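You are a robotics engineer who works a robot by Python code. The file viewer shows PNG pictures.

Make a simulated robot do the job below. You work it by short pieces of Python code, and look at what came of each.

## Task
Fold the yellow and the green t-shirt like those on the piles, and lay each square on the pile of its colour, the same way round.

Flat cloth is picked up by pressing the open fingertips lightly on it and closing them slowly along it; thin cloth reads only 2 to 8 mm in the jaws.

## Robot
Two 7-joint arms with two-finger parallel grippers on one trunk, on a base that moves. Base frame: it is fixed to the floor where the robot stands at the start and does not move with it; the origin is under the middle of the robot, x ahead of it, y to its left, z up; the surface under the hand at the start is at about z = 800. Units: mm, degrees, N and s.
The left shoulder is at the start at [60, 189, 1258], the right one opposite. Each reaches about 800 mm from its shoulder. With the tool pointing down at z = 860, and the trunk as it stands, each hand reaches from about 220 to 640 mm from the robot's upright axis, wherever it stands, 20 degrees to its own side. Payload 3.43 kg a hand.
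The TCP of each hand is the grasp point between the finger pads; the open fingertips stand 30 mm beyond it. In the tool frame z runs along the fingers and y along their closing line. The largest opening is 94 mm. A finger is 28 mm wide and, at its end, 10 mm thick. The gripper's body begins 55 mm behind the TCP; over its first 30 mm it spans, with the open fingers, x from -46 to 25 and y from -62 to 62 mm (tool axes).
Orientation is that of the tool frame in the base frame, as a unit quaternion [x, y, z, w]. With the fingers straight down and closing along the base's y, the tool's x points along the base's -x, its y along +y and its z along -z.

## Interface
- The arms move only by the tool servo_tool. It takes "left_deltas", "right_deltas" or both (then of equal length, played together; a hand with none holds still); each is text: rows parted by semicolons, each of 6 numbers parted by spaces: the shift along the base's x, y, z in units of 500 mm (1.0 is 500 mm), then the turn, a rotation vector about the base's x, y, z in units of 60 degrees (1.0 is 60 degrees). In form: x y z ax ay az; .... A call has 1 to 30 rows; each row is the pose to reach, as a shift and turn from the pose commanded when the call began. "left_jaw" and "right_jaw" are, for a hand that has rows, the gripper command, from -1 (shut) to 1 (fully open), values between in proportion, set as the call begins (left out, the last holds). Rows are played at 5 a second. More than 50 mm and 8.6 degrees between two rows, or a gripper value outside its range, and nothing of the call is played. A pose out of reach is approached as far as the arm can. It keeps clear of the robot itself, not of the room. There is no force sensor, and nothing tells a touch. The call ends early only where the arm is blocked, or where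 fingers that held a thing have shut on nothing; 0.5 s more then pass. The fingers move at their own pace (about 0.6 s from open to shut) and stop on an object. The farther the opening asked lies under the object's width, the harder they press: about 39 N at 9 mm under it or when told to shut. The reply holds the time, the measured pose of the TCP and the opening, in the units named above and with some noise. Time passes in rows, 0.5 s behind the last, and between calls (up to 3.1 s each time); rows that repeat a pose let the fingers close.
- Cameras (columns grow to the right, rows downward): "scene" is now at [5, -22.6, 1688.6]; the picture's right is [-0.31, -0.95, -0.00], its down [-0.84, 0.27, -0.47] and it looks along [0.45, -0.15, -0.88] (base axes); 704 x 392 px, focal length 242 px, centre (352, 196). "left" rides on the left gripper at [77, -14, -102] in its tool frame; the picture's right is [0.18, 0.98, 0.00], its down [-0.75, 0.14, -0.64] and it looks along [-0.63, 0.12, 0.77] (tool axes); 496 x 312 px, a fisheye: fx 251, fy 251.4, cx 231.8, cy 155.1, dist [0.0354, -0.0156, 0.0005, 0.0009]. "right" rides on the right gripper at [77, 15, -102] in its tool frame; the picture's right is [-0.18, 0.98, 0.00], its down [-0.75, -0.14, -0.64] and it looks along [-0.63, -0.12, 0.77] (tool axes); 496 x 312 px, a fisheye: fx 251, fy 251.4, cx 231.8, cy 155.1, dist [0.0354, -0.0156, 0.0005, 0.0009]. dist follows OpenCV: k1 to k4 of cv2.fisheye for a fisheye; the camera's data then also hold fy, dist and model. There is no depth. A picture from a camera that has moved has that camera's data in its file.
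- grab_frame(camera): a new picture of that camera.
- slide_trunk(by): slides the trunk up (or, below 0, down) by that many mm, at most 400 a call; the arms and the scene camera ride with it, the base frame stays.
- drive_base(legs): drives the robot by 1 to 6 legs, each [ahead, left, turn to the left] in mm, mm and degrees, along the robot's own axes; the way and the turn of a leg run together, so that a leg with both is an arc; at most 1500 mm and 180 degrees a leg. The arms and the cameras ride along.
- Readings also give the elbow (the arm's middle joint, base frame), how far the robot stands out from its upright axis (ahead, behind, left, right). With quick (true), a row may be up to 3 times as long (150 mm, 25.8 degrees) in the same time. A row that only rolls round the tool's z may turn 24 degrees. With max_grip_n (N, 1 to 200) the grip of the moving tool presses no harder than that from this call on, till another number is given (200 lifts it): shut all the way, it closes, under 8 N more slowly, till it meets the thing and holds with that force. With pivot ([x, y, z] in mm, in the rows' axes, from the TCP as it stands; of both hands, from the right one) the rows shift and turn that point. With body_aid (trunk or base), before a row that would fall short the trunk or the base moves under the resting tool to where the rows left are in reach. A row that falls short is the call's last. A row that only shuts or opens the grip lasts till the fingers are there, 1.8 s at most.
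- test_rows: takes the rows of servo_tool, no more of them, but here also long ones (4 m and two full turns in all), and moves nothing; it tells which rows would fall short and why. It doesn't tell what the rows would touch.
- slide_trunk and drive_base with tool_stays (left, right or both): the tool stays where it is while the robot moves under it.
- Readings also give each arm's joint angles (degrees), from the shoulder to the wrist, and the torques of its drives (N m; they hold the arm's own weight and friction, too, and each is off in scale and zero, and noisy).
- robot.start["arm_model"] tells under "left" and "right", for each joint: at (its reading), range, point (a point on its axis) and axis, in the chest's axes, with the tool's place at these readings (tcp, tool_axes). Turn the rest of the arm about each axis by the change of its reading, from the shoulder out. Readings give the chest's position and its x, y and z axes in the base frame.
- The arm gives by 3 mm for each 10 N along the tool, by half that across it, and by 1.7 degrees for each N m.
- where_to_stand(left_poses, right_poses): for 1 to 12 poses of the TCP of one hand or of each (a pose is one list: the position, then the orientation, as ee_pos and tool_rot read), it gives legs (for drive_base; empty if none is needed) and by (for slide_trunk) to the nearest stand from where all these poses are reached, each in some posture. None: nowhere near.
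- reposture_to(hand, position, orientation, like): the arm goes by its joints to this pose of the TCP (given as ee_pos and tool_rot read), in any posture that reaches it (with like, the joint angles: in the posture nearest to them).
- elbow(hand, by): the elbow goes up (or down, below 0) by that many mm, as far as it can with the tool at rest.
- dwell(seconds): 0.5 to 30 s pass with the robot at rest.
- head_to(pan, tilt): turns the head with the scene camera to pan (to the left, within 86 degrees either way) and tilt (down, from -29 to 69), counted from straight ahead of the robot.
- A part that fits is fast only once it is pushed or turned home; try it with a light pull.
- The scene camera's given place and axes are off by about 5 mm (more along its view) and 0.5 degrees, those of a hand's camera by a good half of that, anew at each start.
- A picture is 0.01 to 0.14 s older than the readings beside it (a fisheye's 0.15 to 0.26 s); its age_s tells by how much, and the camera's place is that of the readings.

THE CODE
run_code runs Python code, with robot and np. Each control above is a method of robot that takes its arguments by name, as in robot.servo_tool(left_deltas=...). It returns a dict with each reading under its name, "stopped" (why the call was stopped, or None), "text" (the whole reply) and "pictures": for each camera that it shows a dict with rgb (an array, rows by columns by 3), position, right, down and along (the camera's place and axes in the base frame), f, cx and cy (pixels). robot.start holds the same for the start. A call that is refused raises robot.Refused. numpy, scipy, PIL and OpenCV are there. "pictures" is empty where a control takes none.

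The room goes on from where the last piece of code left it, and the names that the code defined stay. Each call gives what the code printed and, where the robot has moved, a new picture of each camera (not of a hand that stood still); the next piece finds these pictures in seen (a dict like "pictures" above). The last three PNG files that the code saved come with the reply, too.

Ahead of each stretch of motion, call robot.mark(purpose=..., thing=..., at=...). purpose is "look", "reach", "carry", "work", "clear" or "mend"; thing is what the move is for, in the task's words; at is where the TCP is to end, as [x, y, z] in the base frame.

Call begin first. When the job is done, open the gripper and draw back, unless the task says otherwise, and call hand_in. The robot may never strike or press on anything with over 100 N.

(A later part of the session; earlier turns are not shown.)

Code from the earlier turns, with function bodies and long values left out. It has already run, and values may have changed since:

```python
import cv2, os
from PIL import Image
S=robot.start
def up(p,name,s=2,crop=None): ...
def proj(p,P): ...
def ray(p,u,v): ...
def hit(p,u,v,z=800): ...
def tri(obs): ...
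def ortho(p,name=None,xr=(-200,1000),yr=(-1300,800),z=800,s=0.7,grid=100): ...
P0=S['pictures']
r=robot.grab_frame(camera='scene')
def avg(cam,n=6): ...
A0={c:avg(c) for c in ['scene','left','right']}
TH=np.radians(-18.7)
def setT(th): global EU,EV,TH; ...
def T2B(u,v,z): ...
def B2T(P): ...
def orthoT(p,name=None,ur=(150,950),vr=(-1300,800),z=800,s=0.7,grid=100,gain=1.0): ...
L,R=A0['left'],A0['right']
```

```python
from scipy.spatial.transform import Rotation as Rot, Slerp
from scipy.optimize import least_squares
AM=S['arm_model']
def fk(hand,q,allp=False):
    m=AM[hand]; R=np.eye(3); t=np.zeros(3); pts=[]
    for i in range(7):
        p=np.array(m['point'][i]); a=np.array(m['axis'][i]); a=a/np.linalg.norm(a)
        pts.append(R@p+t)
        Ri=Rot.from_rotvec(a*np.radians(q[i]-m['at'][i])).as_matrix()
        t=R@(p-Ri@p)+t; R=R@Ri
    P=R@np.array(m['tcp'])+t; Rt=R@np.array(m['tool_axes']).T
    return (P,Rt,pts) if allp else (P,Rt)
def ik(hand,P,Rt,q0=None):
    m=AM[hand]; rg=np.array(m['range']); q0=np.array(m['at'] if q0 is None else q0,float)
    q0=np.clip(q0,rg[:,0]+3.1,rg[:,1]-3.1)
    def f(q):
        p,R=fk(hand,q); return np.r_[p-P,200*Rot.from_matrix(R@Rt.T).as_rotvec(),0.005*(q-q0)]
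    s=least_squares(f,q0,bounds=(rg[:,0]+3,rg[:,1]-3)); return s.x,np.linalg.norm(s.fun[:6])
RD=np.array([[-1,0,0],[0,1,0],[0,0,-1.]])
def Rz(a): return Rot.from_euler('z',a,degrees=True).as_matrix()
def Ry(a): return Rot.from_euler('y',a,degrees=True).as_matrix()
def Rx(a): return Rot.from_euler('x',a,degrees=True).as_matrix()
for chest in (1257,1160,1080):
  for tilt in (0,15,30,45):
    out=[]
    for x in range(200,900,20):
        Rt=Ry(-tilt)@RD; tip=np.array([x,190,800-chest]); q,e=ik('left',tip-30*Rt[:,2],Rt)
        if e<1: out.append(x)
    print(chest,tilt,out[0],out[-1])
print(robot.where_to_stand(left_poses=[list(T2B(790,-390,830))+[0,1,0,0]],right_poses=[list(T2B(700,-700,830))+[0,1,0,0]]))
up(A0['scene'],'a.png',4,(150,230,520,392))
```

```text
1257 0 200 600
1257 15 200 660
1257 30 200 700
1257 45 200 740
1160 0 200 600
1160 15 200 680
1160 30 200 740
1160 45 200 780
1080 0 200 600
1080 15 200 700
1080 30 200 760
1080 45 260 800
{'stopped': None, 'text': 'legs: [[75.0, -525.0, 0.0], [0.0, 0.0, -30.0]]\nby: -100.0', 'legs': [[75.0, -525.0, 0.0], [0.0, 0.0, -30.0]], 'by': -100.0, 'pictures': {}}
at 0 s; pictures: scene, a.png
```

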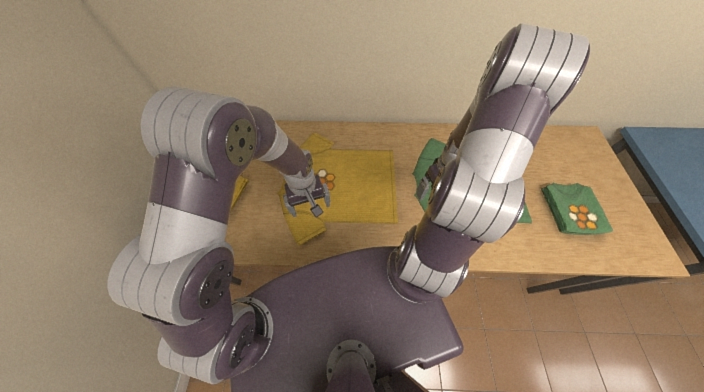

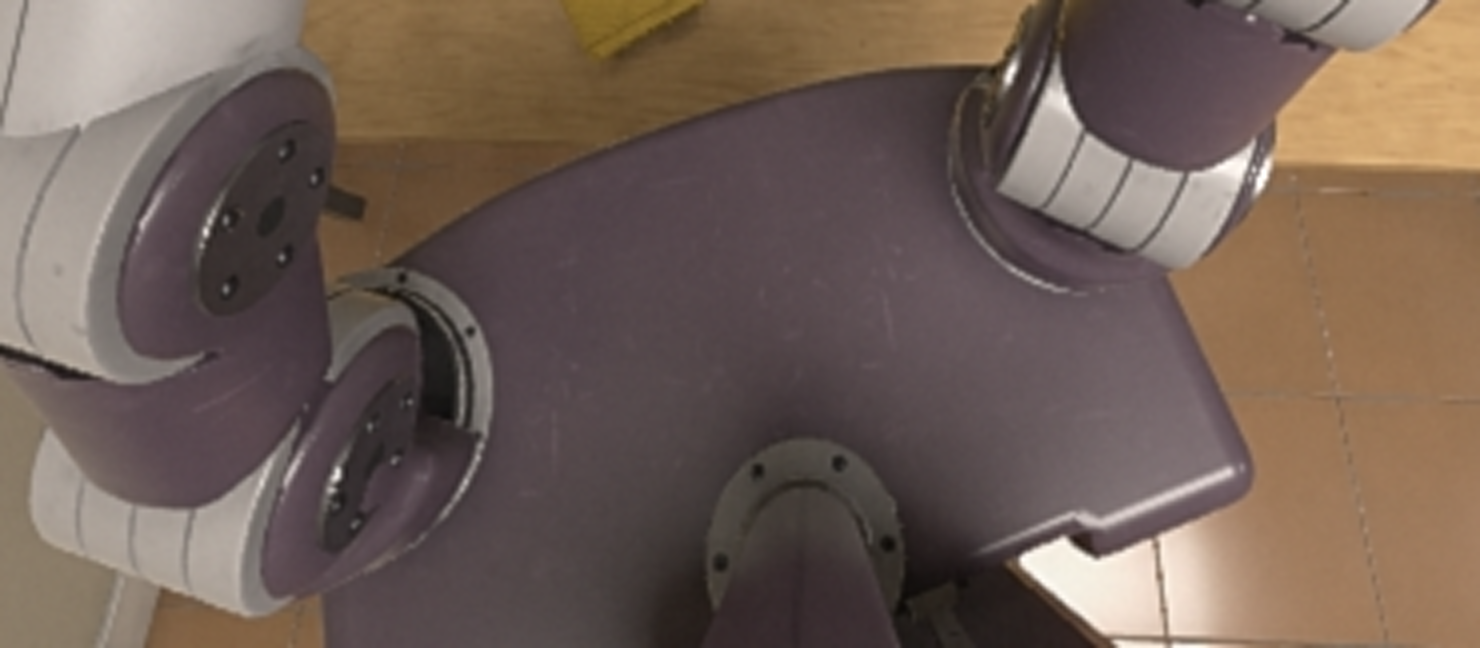

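```python
LAST={'r':S}
CMD={}
def pose(h,r=None):
    r=r or LAST['r']; return np.array(r[h+'_ee_pos'],float),Rot.from_quat(r[h+'_tool_rot']).as_matrix()
def sync(hs=('left','right')):
    for h in hs: CMD[h]=pose(h)
def RT(): return Rz(np.degrees(TH))
def ori(yaw=0,tu=0,tv=0):
    # yaw about the vertical; then lean: tu>0 fingers point away from robot, tv>0 fingers point to the left
    return RT()@Rx(tv)@Ry(-tu)@Rz(yaw)@RD
def tipP(u,v,z,R): return (T2B(u,v,z)-30*R[:,2],R)
def W(u,v,z,yaw=0,tu=0,tv=0): return tipP(u,v,z,ori(yaw,tu,tv))
def tipT(h,r=None):
    p,R=pose(h,r); return B2T(p+30*R[:,2])
def rep(r=None):
    r=r or LAST['r']
    print('t',r['clock'],'stopped',r['stopped'],'base',r['robot x, y, heading'],'chest',r['chest position'],'out',r['stands out'])
    for h in ('left','right'):
        p,R=pose(h,r); c=CMD.get(h)
        print(h,'tip',tipT(h,r).round(1),'err',None if c is None else B2T(p-c[0]).round(1),None if c is None else np.degrees(Rot.from_matrix(R@c[1].T).as_rotvec()@RT()).round(1),'w',r[h+'_width'],'q',r[h+'_joint angles'],'tq',r[h+'_joint torques'])
def rows(h,poses):
    p0,R0=CMD[h]; out=[]
    for p,R in poses:
        d=(p-p0)/500; a=np.degrees(Rot.from_matrix(R@R0.T).as_rotvec())/60
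        out.append(' '.join('%.5f'%x for x in np.r_[d,a]))
    return '; '.join(out)
from scipy.interpolate import PchipInterpolator, CubicSpline
def plan(paths,step=40,ang=7,n=None,ease=True,start=None):
    # paths: hand -> list of waypoints (same count); smooth, timed together
    hs=list(paths); start=start or CMD
    wp={h:[start[h]]+list(paths[h]) for h in hs}; m=len(wp[hs[0]])
    seg=[]
    for i in range(m-1):
        seg.append(max(1e-3,max(max(np.linalg.norm(wp[h][i+1][0]-wp[h][i][0])/step,np.degrees(Rot.from_matrix(wp[h][i+1][1]@wp[h][i][1].T).magnitude())/ang) for h in hs)))
    t=np.r_[0,np.cumsum(seg)]
    N=n or max(1,int(np.ceil(t[-1]+(1.5 if ease else 0))))
    while True:
        x=np.arange(1,N+1)/N
        if ease and N>3:
            k=np.minimum(np.minimum(np.arange(1,N+1),np.arange(N,0,-1))/2.2,1); x=np.cumsum(k)/k.sum()
        tt=np.minimum(x*t[-1],t[-1]); out={}; ok=True
        for h in hs:
            P=PchipInterpolator(t,np.array([B2T(w[0]+30*w[1][:,2]) for w in wp[h]]))(tt)
            Rs=Slerp(t,Rot.from_matrix([w[1] for w in wp[h]]))(tt).as_matrix()
            out[h]=[tipP(*p,R) for p,R in zip(P,Rs)]
            al=[start[h]]+out[h]
            for a,b in zip(al,al[1:]):
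                if np.linalg.norm(a[0]-b[0])>49 or np.degrees(Rot.from_matrix(a[1]@b[1].T).magnitude())>8.4: ok=False
        if ok: return out
        N+=1
def test(pl):
    r=robot.test_rows(**{h+'_deltas':rows(h,pl[h][:30]) for h in pl}); print(len(list(pl.values())[0]),'rows:',r['text']); return r
LOG=[]
def play(pl,jaw={},quiet=False,**kw):
    n=len(list(pl.values())[0])
    for i in range(0,n,30):
        a={h+'_deltas':rows(h,pl[h][i:i+30]) for h in pl}
        if i==0: a.update({h+'_jaw':max(-1,min(1,w/47-1)) for h,w in jaw.items()})
        r=robot.servo_tool(**a,**kw); LAST['r']=r; LOG.append(r)
        for h in pl: CMD[h]=pl[h][i:i+30][-1]
        if r['stopped']: print('STOPPED',r['text']); break
    if not quiet: rep()
    return r
def mark(p,thing,w): robot.mark(purpose=p,thing=thing,at=[float(x) for x in (w[0] if isinstance(w,tuple) else w)])
YA=W(314,177,803,-90+29); YB=W(408,-168,803,90)
mark('reach','yellow t-shirt',YA)
r=robot.drive_base(legs=[[0,0,-19.4]]); LAST['r']=r; sync(); rep(); print(r['text'])
pl=plan({'left':[W(314,177,880,-61)],'right':[W(408,-168,880,90)]}); test(pl)
```

```text
t 1.3 stopped None base [-1.5, -0.4, -19.4] chest [-0.1, -2.6, 1257.2] out [400.0, 260.0, 280.0, 450.0]
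left tip [ 349.9   -8.3 1012.7] err [0. 0. 0.] [0. 0. 0.] w 94.0 q [-33.8, 25.7, 21.6, 109.2, 0.1, 23.5, 33.9] tq [-0.06, -16.31, -8.95, -2.94, -0.15, 0.05, 0.0]
right tip [ 278.  -390.6 1022.2] err [0. 0. 0.] [0. 0. 0.] w 94.0 q [42.3, 15.9, 26.5, 119.1, 0.2, 18.3, -42.6] tq [-0.08, -7.9, -6.2, -2.44, 0.02, 0.05, 0.03]
clock: 1.3
left_ee_pos: [327.8, -123.0, 1042.7]
left_tool_rot: [0.167, 0.986, 0.001, -0.001]
left_width: 94.0
left_joint angles: [-33.8, 25.7, 21.6, 109.2, 0.1, 23.5, 33.9]
left_joint torques: [-0.06, -16.31, -8.95, -2.94, -0.15, 0.05, 0.0]
left_elbow: [245.2, -9.2, 1483.1]
right_ee_pos: [134.0, -460.3, 1052.2]
right_tool_rot: [0.168, 0.986, 0.0, 0.001]
right_width: 94.0
right_joint angles: [42.3, 15.9, 26.5, 119.1, 0.2, 18.3, -42.6]
right_joint torques: [-0.08, -7.9, -6.2, -2.44, 0.02, 0.05, 0.03]
right_elbow: [76.8, -352.9, 1503.9]
trunk travel left (down, up): [-830.0, 160.0]
robot x, y, heading: [-1.5, -0.4, -19.4]
stands out: [400.0, 260.0, 280.0, 450.0]
chest position: [-0.1, -2.6, 1257.2]
chest axes: [[0.9432, -0.3323, -0.0006], [0.3323, 0.9432, 0.0019], [0.0, -0.002, 1.0]]
head pan, tilt: [-18.0, 61.6]
15 rows: every row is in reach
at 1 s; pictures: scene, right, left
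```

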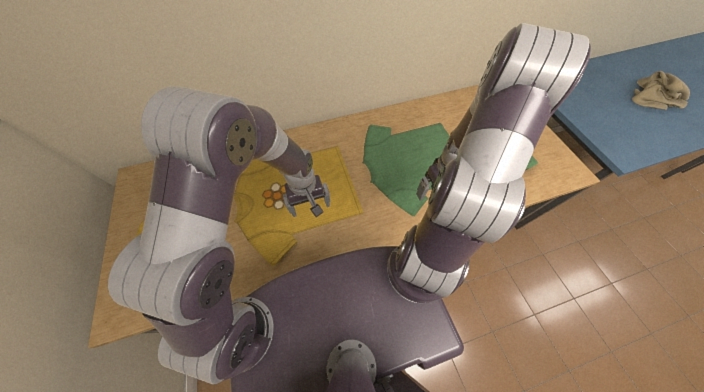

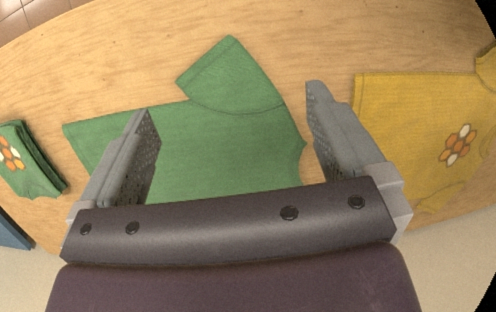

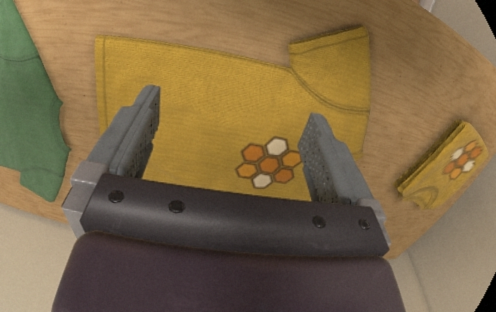

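```python
rep()
A1={c:avg(c) for c in ['scene','left','right']}
orthoT(A1['left'],'a.png',ur=(230,750),vr=(-300,760),s=1.4,grid=50,z=803)
up(A1['left'],'b.png',9,(385,105,496,225))
up(A1['right'],'c.png',9,(0,105,90,215))
```

```text
t 1.3 stopped None base [-1.5, -0.4, -19.4] chest [-0.1, -2.6, 1257.2] out [400.0, 260.0, 280.0, 450.0]
left tip [ 349.9   -8.3 1012.7] err [0. 0. 0.] [0. 0. 0.] w 94.0 q [-33.8, 25.7, 21.6, 109.2, 0.1, 23.5, 33.9] tq [-0.06, -16.31, -8.95, -2.94, -0.15, 0.05, 0.0]
right tip [ 278.  -390.6 1022.2] err [0. 0. 0.] [0. 0. 0.] w 94.0 q [42.3, 15.9, 26.5, 119.1, 0.2, 18.3, -42.6] tq [-0.08, -7.9, -6.2, -2.44, 0.02, 0.05, 0.03]
at 1 s; pictures: a.png, b.png, c.png
```

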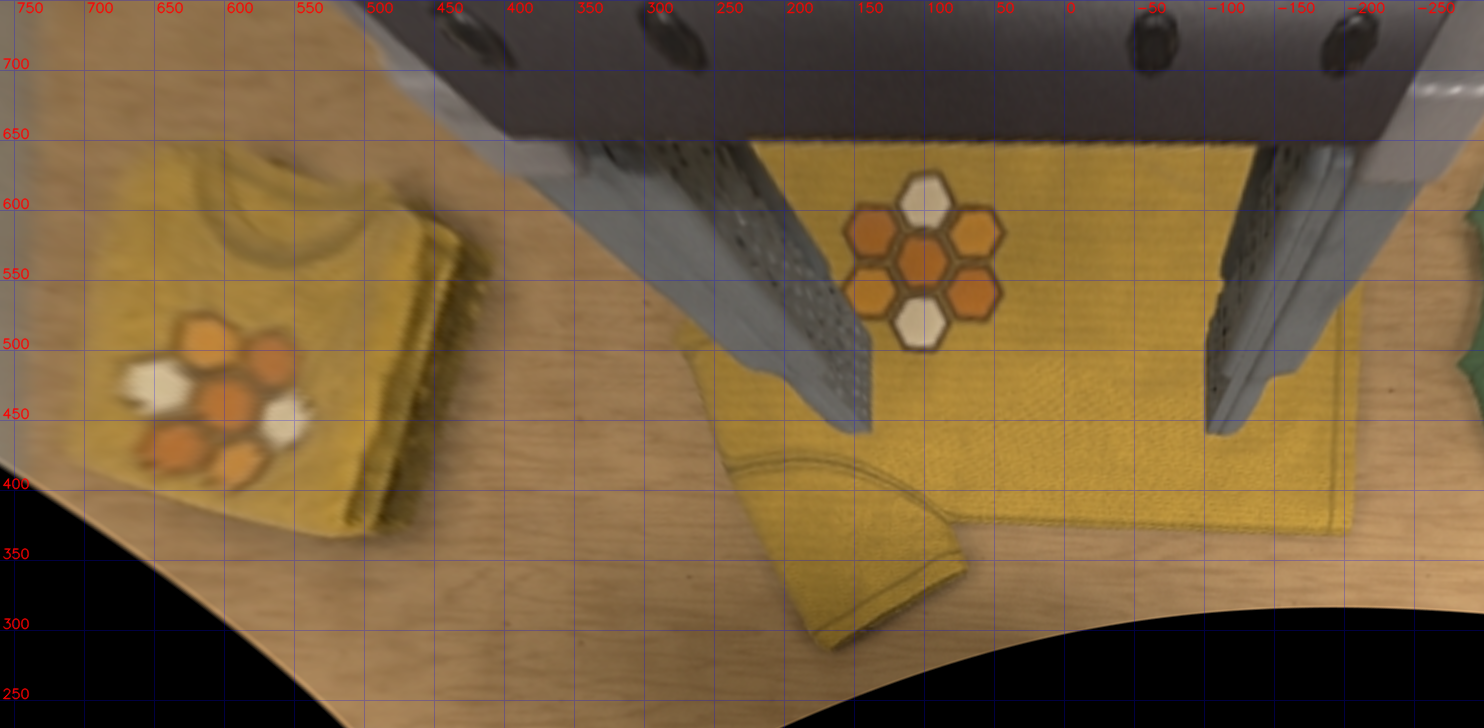

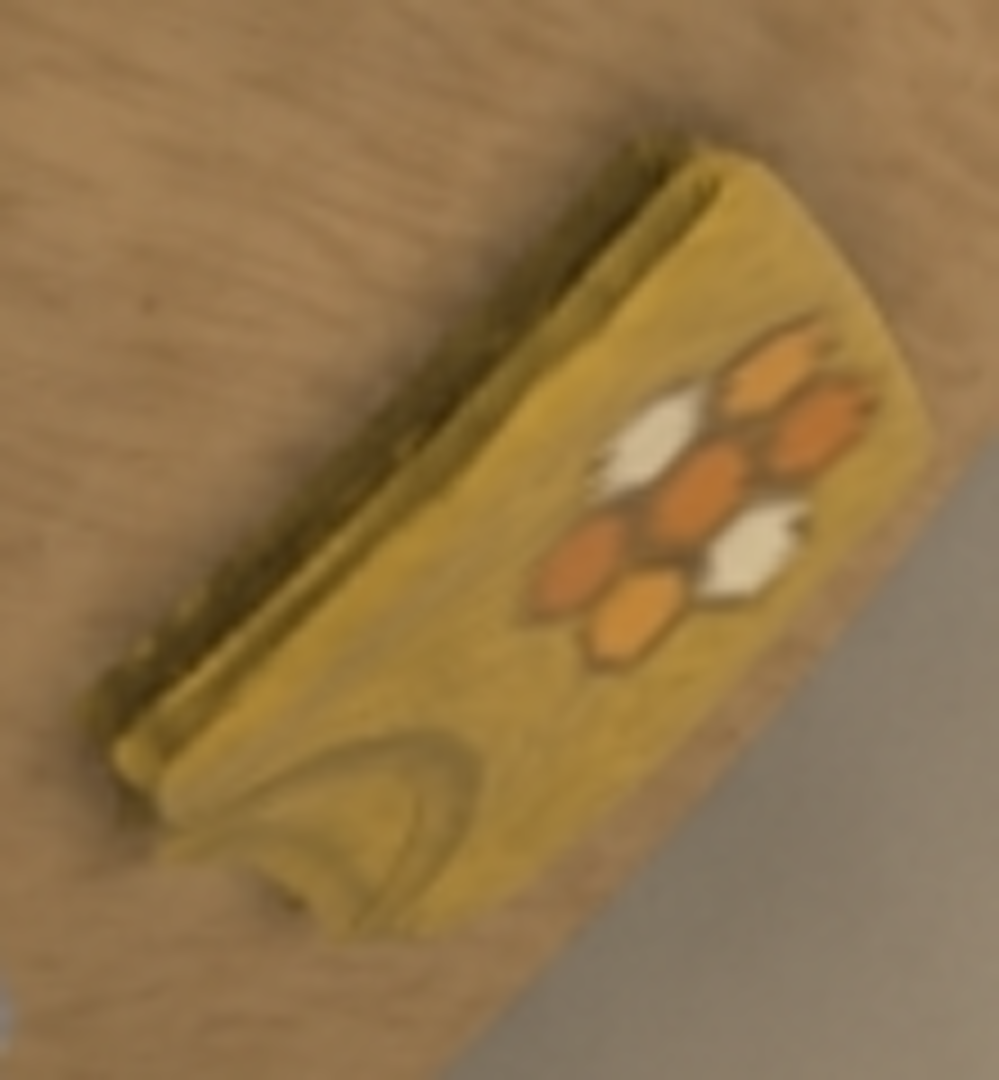

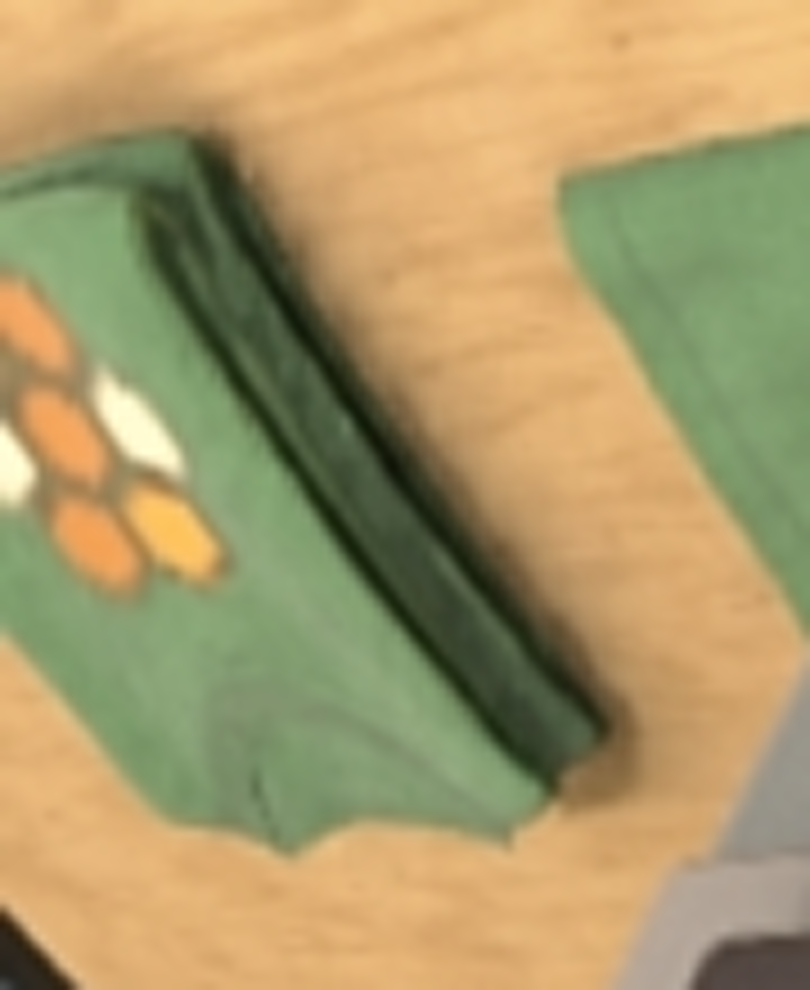

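```python
orthoT(A1['scene'],'a.png',ur=(100,980),vr=(-1300,850),z=800)
orthoT(A1['right'],'b.png',ur=(150,750),vr=(-1050,300),s=1.1,grid=50,z=803)
```

```text
at 1 s; pictures: a.png, b.png
```

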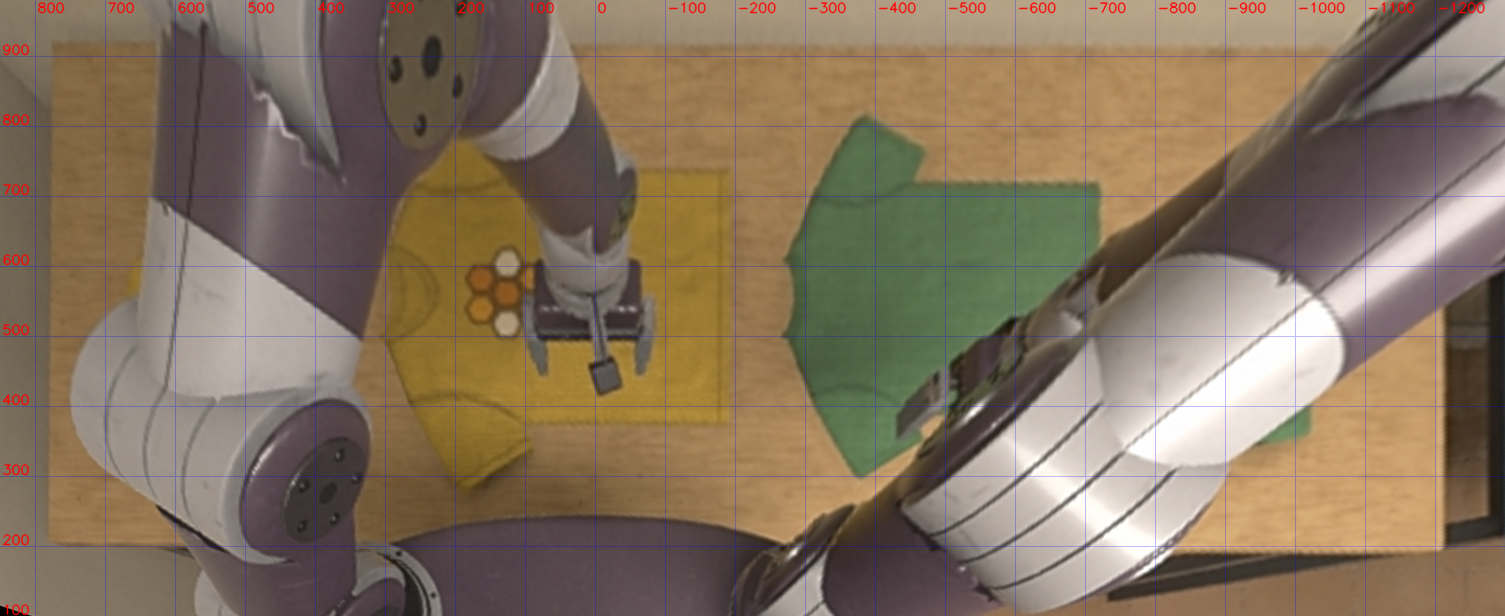

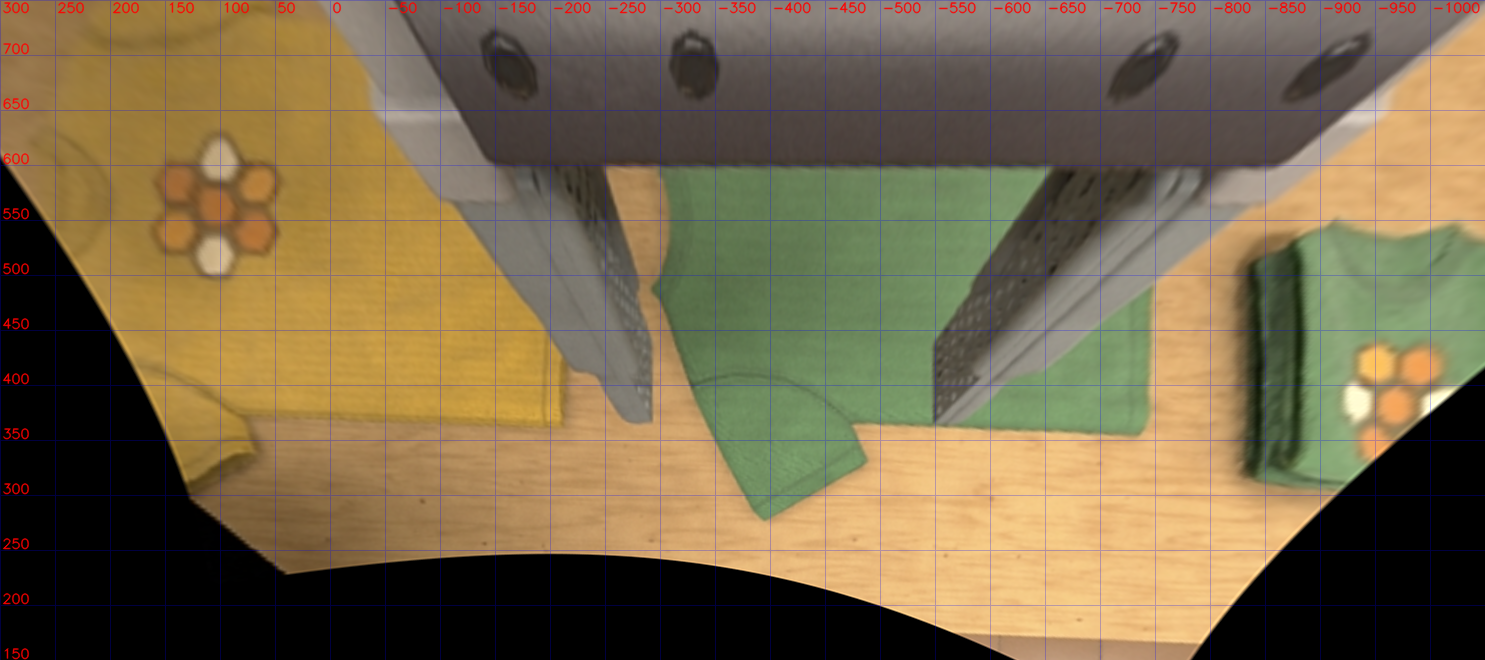

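```python
mark('reach','yellow t-shirt',W(326,180,803,-59))
pl=plan({'left':[W(326,180,850,-59)],'right':[W(410,-169,850,90)]},step=45,ang=8)
r=play(pl,jaw={'left':52,'right':52})
def look(cams=('scene','left','right'),n=4):
    return {c:avg(c,n) for c in cams}
def hands(V,name,s=1.5):
    Image.fromarray(np.hstack([cv2.resize(V[c]['rgb'],None,fx=s,fy=s,interpolation=cv2.INTER_CUBIC) for c in ('left','right')])).save(name)
A2=look()
a=orthoT(A2['left'],ur=(220,480),vr=(40,320),s=2.6,grid=20,z=803); b=orthoT(A2['right'],ur=(280,540),vr=(-280,0),s=2.6,grid=20,z=803)
Image.fromarray(np.hstack([a,b])).save('a.png')
orthoT(A2['scene'],'b.png',ur=(180,950),vr=(-400,800),s=1.2,z=803,grid=50)
```

```text
t 4.9 stopped None base [-1.5, -0.4, -19.4] chest [2.4, -0.7, 1256.6] out [460.0, 260.0, 270.0, 270.0]
left tip [326.1 181.7 850. ] err [0.2 1.7 0. ] [-0.   0.3  0.3] w 51.8 q [-1.2, 45.0, 36.4, 108.0, -0.5, -9.2, -56.7] tq [-0.45, -16.76, -6.62, -0.1, -0.1, 0.05, -0.04]
right tip [ 409.4 -166.8  850.6] err [-0.5  2.1  0.6] [0.3 0.1 0.1] w 52.1 q [-3.6, 49.1, 32.0, 92.1, 2.6, 6.8, -89.2] tq [0.24, -11.93, -6.09, -1.15, -0.01, 0.02, 0.03]
at 5 s; pictures: scene, right, left, a.png, b.png
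```

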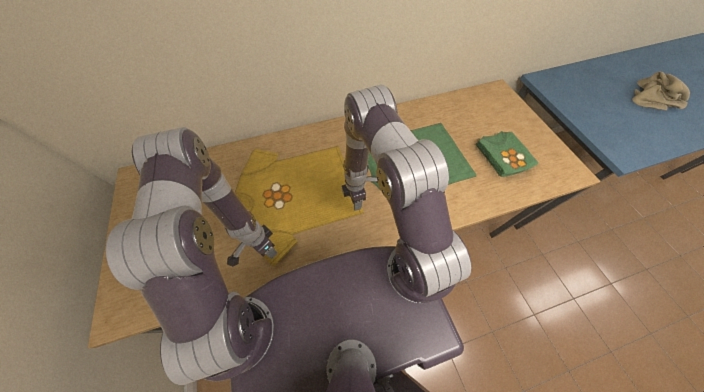

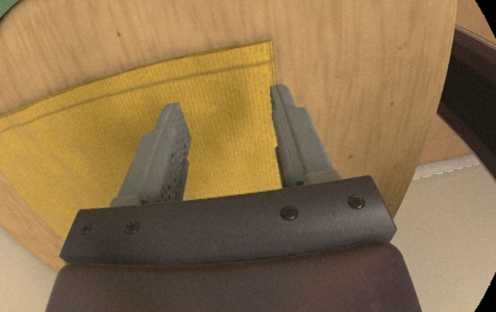

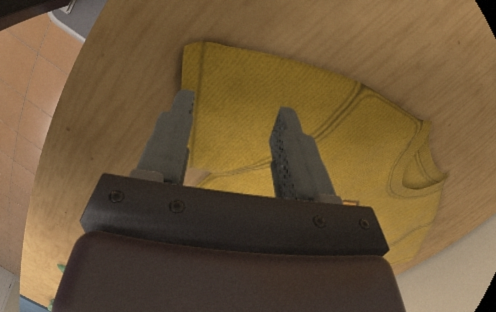

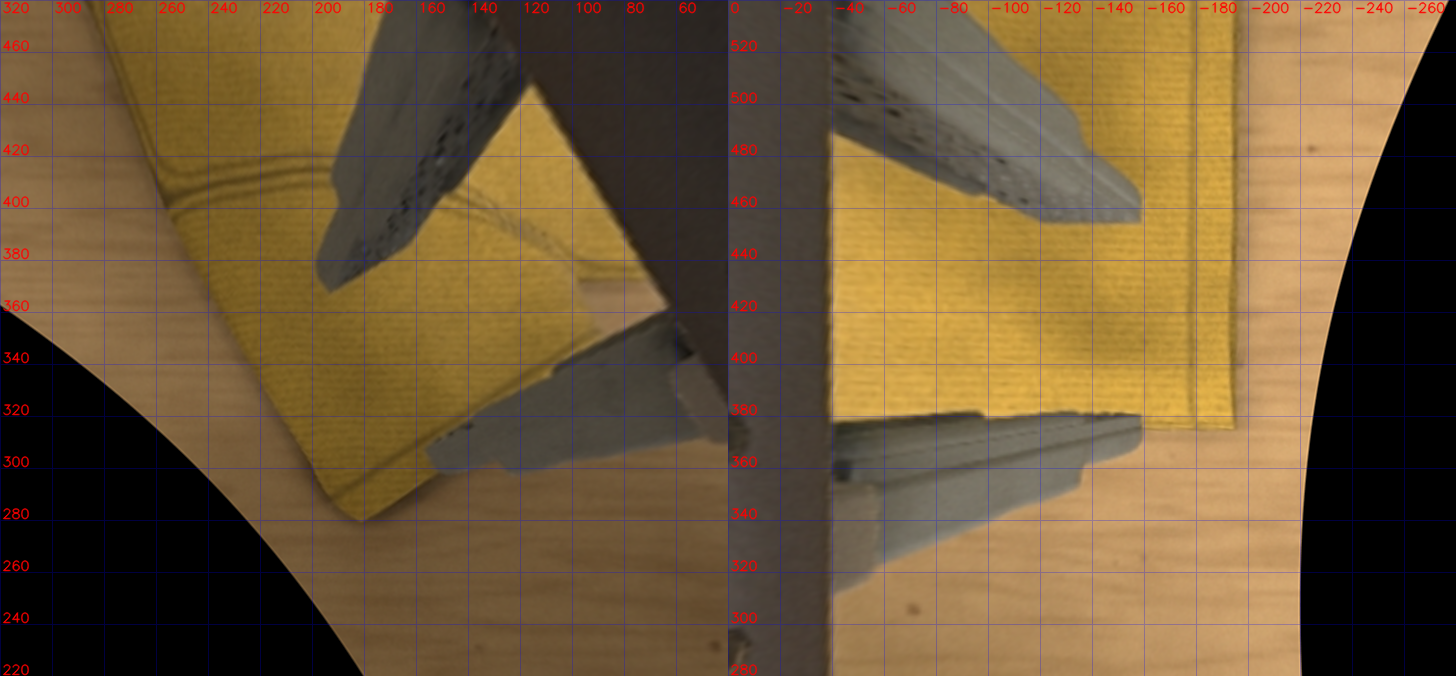

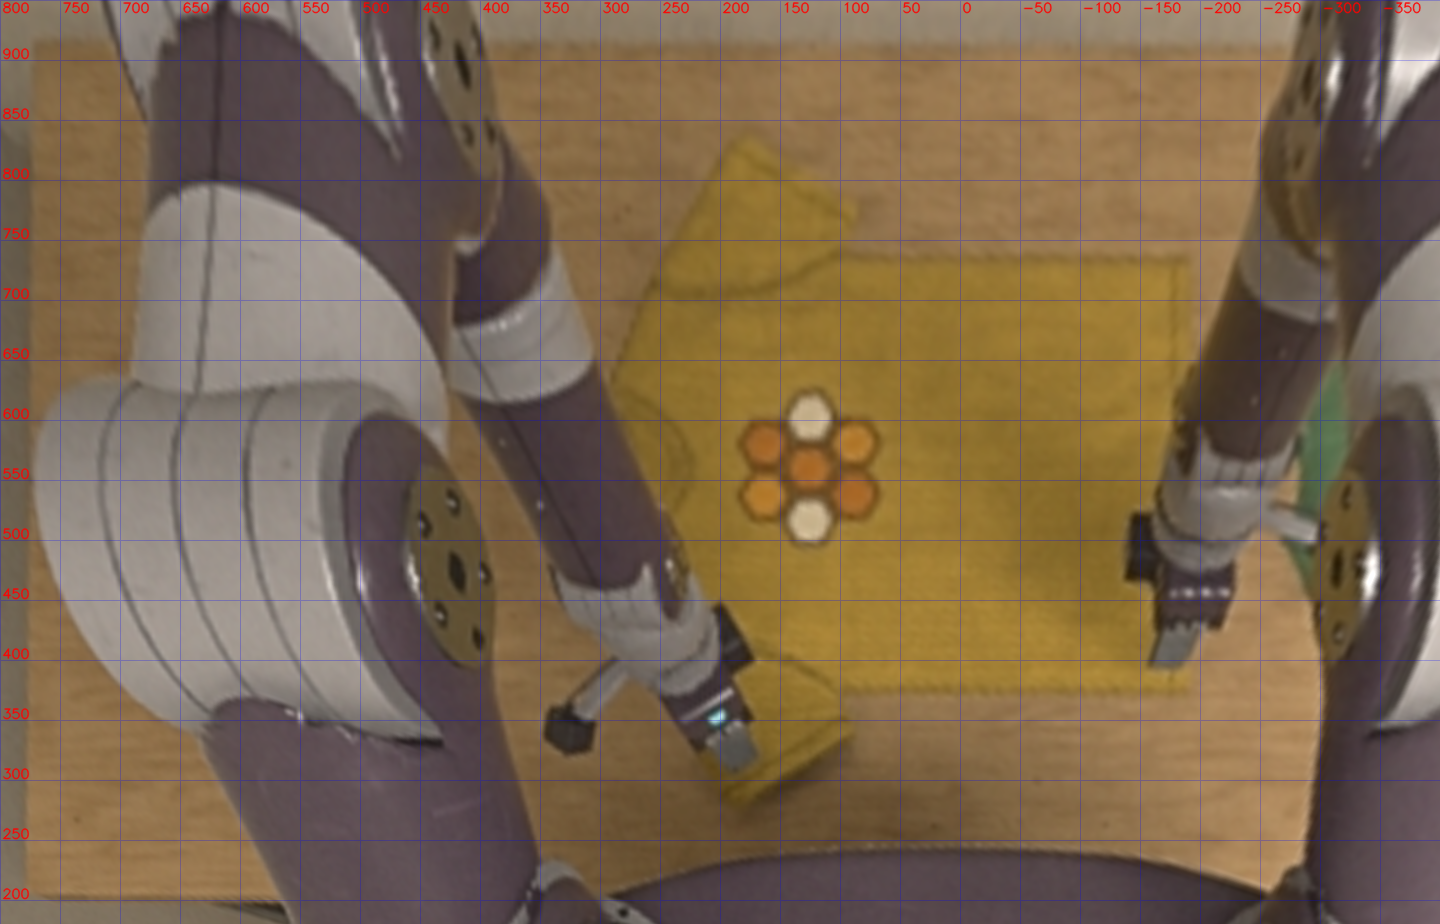

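```python
def Jac(h,q):
    P,R,pts=fk(h,q,True); J=np.zeros((3,7))
    for i in range(7):
        q2=np.array(q,float); q2[i]+=0.01; J[:,i]=(fk(h,q2)[0]-P)/np.radians(0.01)/1000
    return J
mark('reach','yellow t-shirt',W(324,180,800,-59))
pl=plan({'left':[W(324,180,800,-59)],'right':[W(410,-170,800,90)]},step=14)
r=play(pl)
A3=look(('left','right')); hands(A3,'a.png')
up(A2['right'],'b.png',5,(380,0,496,220)); up(A2['left'],'c.png',5,(0,0,150,200))
```

```text
t 6.5 stopped None base [-1.5, -0.4, -19.4] chest [1.7, -0.2, 1257.0] out [460.0, 260.0, 270.0, 270.0]
left tip [323.4 182.3 801.2] err [-0.5  2.3  1.2] [-0.   0.3  0.3] w 51.8 q [-1.1, 54.5, 37.8, 100.1, -0.4, -12.1, -56.9] tq [-0.21, -16.21, -6.0, -0.26, -0.13, 0.17, 0.01]
right tip [ 409.3 -168.1  803.1] err [-0.8  1.7  3.1] [ 0.3 -0.1  0.1] w 52.1 q [-3.4, 57.8, 32.7, 84.9, 4.1, 4.3, -91.0] tq [1.0, -10.48, -4.67, -1.36, 0.05, -0.06, 0.06]
at 7 s; pictures: scene, right, left, a.png, b.png, c.png
```

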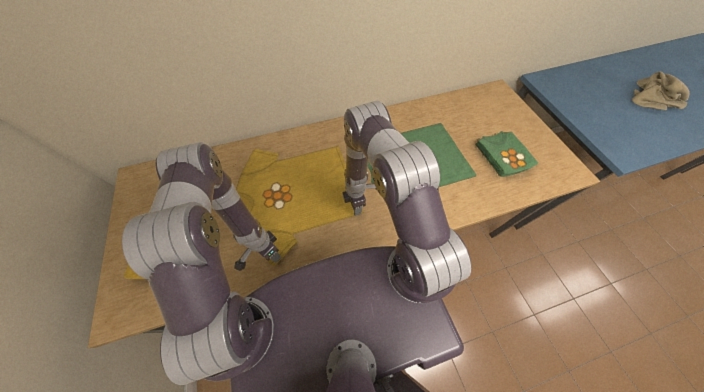

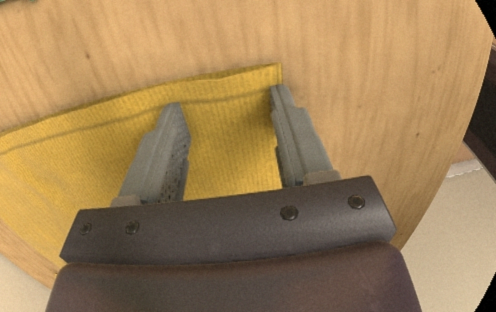

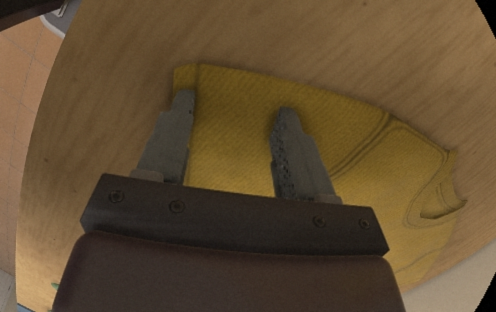

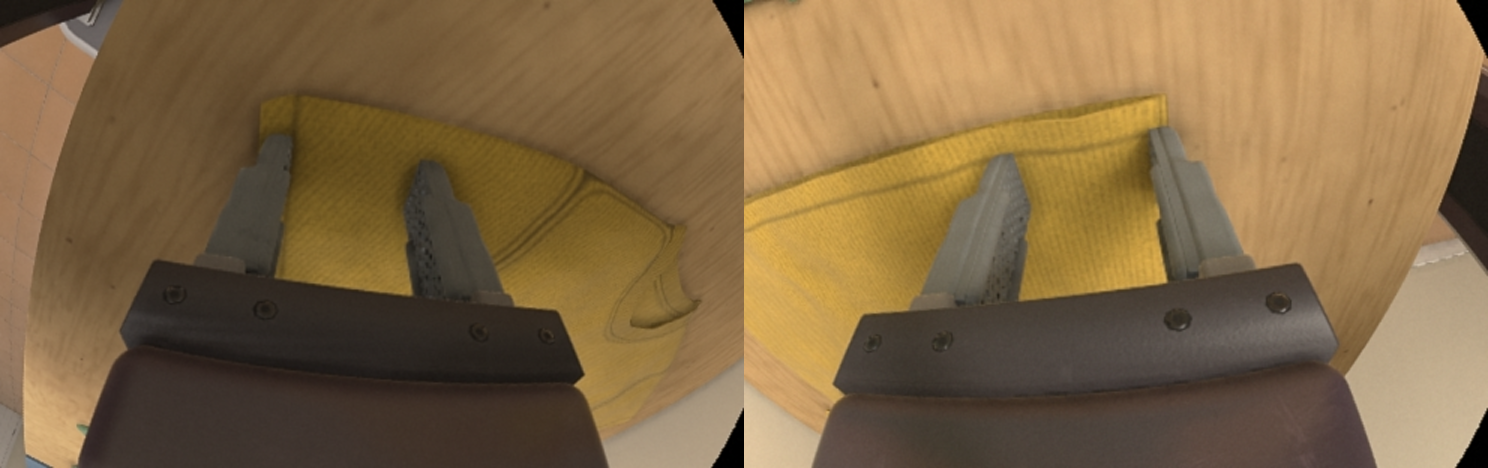

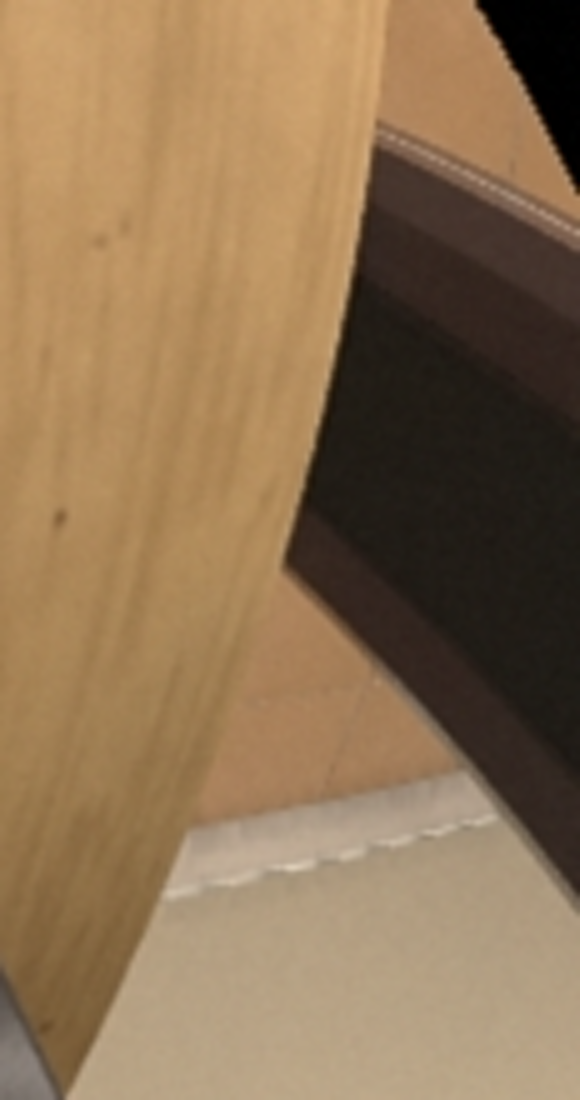

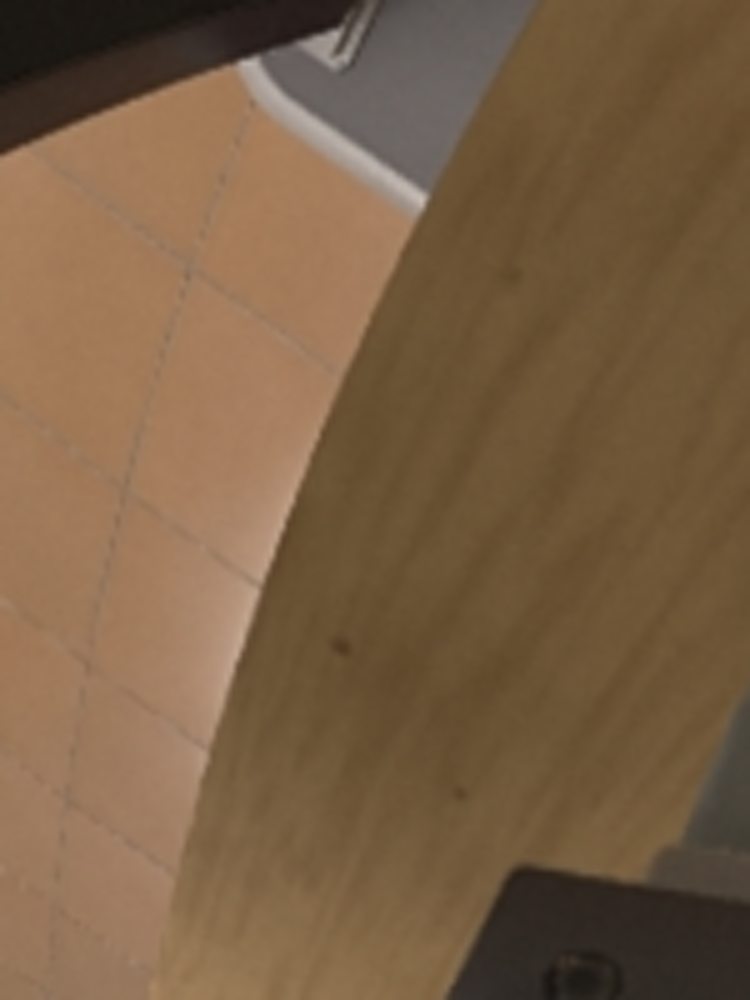

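```python
def hold(hs,n): return {h:[CMD[h]]*n for h in hs}
mark('work','yellow t-shirt',CMD['left'])
pl={'left':[W(324,180,799,-59)]*5,'right':[CMD['right']]*5}
r=play(pl,jaw={'left':0,'right':0},max_grip_n=30)
A4=look(('left','right')); hands(A4,'a.png')
print(r['text'])
```

```text
t 8.4 stopped None base [-1.5, -0.4, -19.4] chest [1.9, -0.8, 1256.7] out [460.0, 260.0, 270.0, 270.0]
left tip [323.7 182.  800.8] err [-0.4  2.1  1.8] [-0.  -0.1  0.2] w 3.5 q [-1.2, 54.3, 38.1, 100.2, -0.2, -12.9, -57.2] tq [-0.25, -15.53, -5.24, 0.0, 0.03, 0.12, -0.07]
right tip [ 410.1 -168.3  803.2] err [-0.   1.7  3.2] [ 0.1 -0.3 -0. ] w 4.1 q [-3.6, 58.1, 31.9, 85.7, 0.7, 3.9, -87.3] tq [0.1, -9.86, -4.48, -0.82, 0.1, 0.15, 0.01]
clock: 8.4
left_ee_pos: [365.5, 65.5, 830.8]
left_tool_rot: [0.629, 0.777, 0.0, 0.001]
left_width: 3.5
left_joint angles: [-1.2, 54.3, 38.1, 100.2, -0.2, -12.9, -57.2]
left_joint torques: [-0.25, -15.53, -5.24, 0.0, 0.03, 0.12, -0.07]
left_elbow: [387.0, 58.1, 1308.0]
right_ee_pos: [331.8, -293.8, 833.2]
right_tool_rot: [-0.579, 0.815, -0.002, 0.002]
right_width: 4.1
right_joint angles: [-3.6, 58.1, 31.9, 85.7, 0.7, 3.9, -87.3]
right_joint torques: [0.1, -9.86, -4.48, -0.82, 0.1, 0.15, 0.01]
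right_elbow: [275.9, -278.0, 1306.0]
left joints allow a turn about the tool's z of: [110.0, -230.0]
right joints allow a turn about the tool's z of: [360.0, -80.0]
trunk travel left (down, up): [-830.0, 160.0]
robot x, y, heading: [-1.5, -0.4, -19.4]
stands out: [460.0, 260.0, 270.0, 270.0]
chest position: [1.9, -0.8, 1256.7]
chest axes: [[0.9431, -0.3324, -0.0014], [0.3324, 0.9431, 0.0001], [0.0013, -0.0005, 1.0]]
head pan, tilt: [-18.0, 61.6]
at 8 s; pictures: scene, right, left, a.png
```

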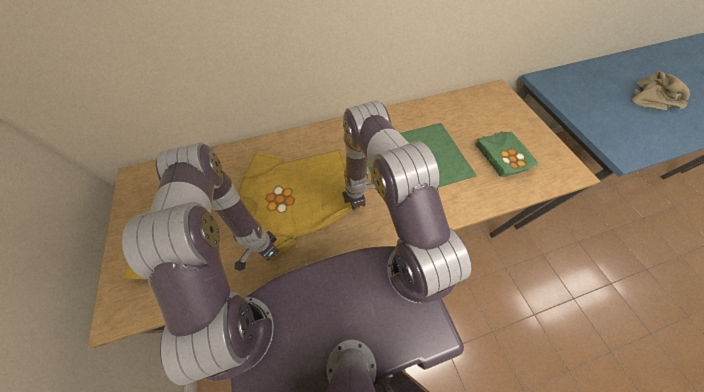

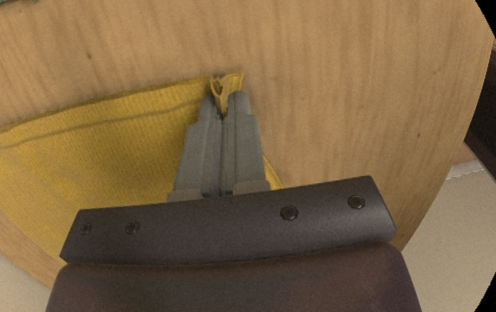

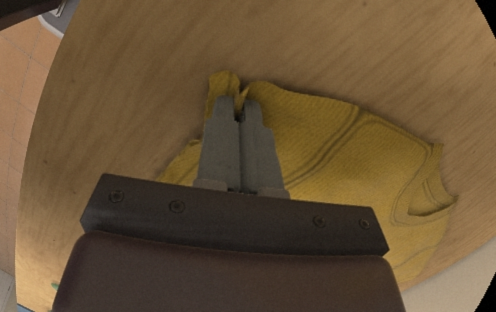

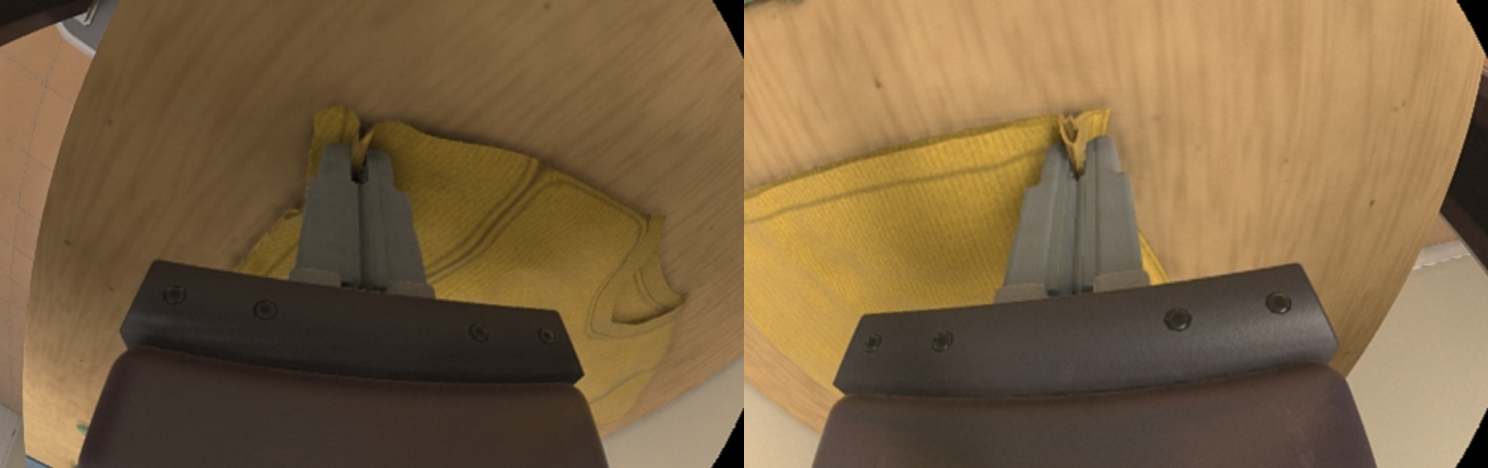

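```python
def chestT(r=None):
    r=r or LAST['r']; return np.array(r['chest position']),np.array(r['chest axes']).T
def ikW(h,w,dz=0,db=(0,0),q0=None,dyaw=0):
    c,Rc=chestT(); c=c+T2B(db[0],db[1],dz); Rc=Rz(dyaw)@Rc
    return ik(h,Rc.T@(w[0]-c),Rc.T@w[1],q0 if q0 is not None else LAST['r'][h+'_joint angles'])
print(fk('left',LAST['r']['left_joint angles'])[0], chestT()[1].T@(pose('left')[0]-chestT()[0]))
for dz in (0,160):
  for u in (250,290,330):
    s=''
    for tu in (0,20,40,60):
        ql,el=ikW('left',W(u,195,1300,-90,tu),dz); qr,er=ikW('right',W(u,-168,1210,90,tu),dz)
        s+=' | tu %d L %.0f R %.0f %s'%(tu,el,er,ql[[1,2,3,5]].round())
    print(dz,u,s)
```

```text
[ 321.13743702  184.27824053 -424.64918094] [ 321.4693   183.34558 -425.46047]
0 250  | tu 0 L 71 R 7 [-15. -14. 144.  52.] | tu 20 L 55 R 50 [-15. -20. 144.  52.] | tu 40 L 91 R 102 [-15. -23. 144.  52.] | tu 60 L 134 R 97 [-15.   7. 144. -88.]
0 290  | tu 0 L 62 R 4 [-13. -12. 140.  52.] | tu 20 L 17 R 23 [-15. -22. 144.  52.] | tu 40 L 62 R 77 [-15. -23. 144.  47.] | tu 60 L 116 R 86 [-15. -16. 144. -56.]
0 330  | tu 0 L 58 R 5 [ -6. -12. 133.  52.] | tu 20 L 2 R 0 [-15. -12. 135.  52.] | tu 40 L 37 R 49 [-15. -21. 144.  39.] | tu 60 L 92 R 76 [-15. -16. 144.  28.]
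160 250  | tu 0 L 0 R 0 [-13.  12. 144.  37.] | tu 20 L 51 R 16 [-15.  17. 144.  24.] | tu 40 L 92 R 24 [-15.  51. 144. -49.] | tu 60 L 44 R 0 [  49.   83.  144. -112.]
160 290  | tu 0 L 0 R 0 [ -6.  13. 135.  38.] | tu 20 L 22 R 0 [-15.  17. 144.  18.] | tu 40 L 71 R 7 [-15.  30. 144. -12.] | tu 60 L 47 R 0 [-15.  76. 144. -84.]
160 330  | tu 0 L 0 R 0 [ -0.  14. 127.  39.] | tu 20 L 0 R 0 [-12.  16. 143.  13.] | tu 40 L 39 R 0 [-15.  29. 144. -13.] | tu 60 L 35 R 0 [-15.  65. 144. -79.]
at 8 s; pictures: none, as the robot has not moved
```

```python
mark('work','yellow t-shirt',W(262,190,1300,-59))
pl=plan({'left':[W(315,186,900,-59),W(262,190,1140,-59)],'right':[W(380,-170,880,90),W(262,-170,1056,90)]},step=32)
t=test(pl)
if 'every row' in t['text']:
    r=play(pl)
    if not r['stopped']:
        r=robot.slide_trunk(by=158); LAST['r']=r; sync(); rep()
```

```text
13 rows: every row is in reach
t 11.4 stopped None base [-1.5, -0.4, -19.4] chest [0.3, -0.1, 1256.8] out [310.0, 260.0, 280.0, 270.0]
left tip [ 260.8  191.2 1140.5] err [-1.1  1.2  0.5] [-0.1  0.1  0.2] w 3.5 q [1.0, -10.4, 11.8, 141.6, 0.1, 37.1, -59.7] tq [0.1, -6.28, -6.43, -3.94, -0.17, 0.13, -0.05]
right tip [ 260.6 -168.2 1057.6] err [-1.6  1.7  1.6] [ 0.1 -0.2  0.1] w 4.1 q [-5.9, -2.2, 27.8, 138.5, 0.4, 15.6, -84.7] tq [0.85, -4.04, -4.69, -2.39, 0.03, 0.17, 0.01]
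t 14.0 stopped None base [-1.4, -0.4, -19.4] chest [1.1, -0.2, 1414.1] out [310.0, 260.0, 280.0, 270.0]
left tip [ 261.7  191.4 1298.2] err [0. 0. 0.] [0. 0. 0.] w 3.5 q [1.1, -10.9, 12.5, 141.2, 0.1, 37.3, -59.8] tq [-0.12, -6.14, -6.48, -4.42, -0.27, 0.15, -0.04]
right tip [ 261.2 -167.8 1214.4] err [0. 0. 0.] [0. 0. 0.] w 4.1 q [-6.1, -1.1, 26.4, 139.4, 0.4, 15.1, -84.5] tq [0.53, -4.86, -4.94, -2.26, 0.04, 0.17, -0.02]
at 14 s; pictures: scene, right, left
```

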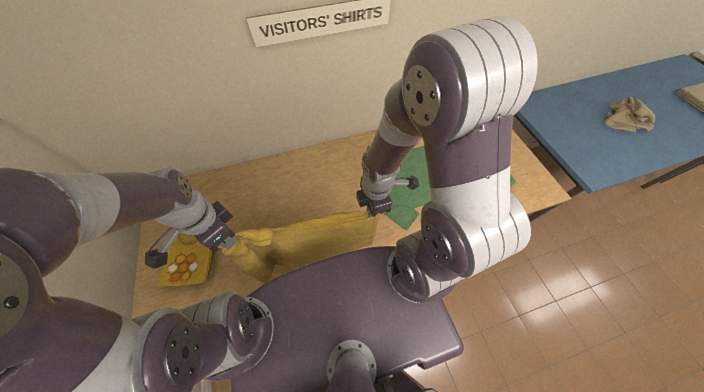

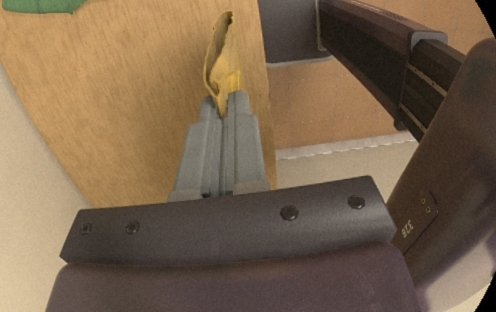

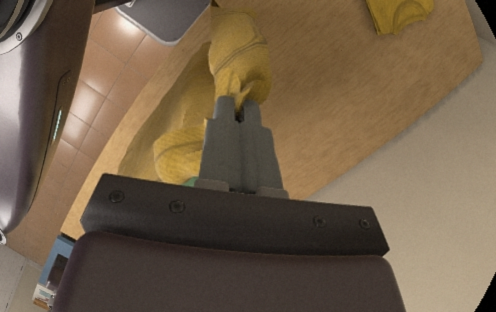

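```python
A5=look()
up(A5['scene'],'a.png',5,(140,170,420,310)); up(A5['left'],'b.png',5,(100,0,330,210)); up(A5['right'],'c.png',4,(150,0,496,200))
for c in ('left','right','scene'):
    print(c,[np.round(proj(A5[c],T2B(*p))) for p in [(262,190,800),(262,-190,800),(262,190,1100),(262,290,1080),(262,-190,880)]])
```

```text
left [array([232.,  10.]), array([147., 113.]), array([232.,  39.]), array([284., -16.]), array([139., 128.])]
right [array([255., 147.]), array([230.,   3.]), array([265., 243.]), array([268., 257.]), array([229.,   8.])]
scene [array([285., 277.]), array([370., 249.]), array([260., 260.]), array([230., 272.]), array([372., 244.])]
at 16 s; pictures: a.png, b.png, c.png
```

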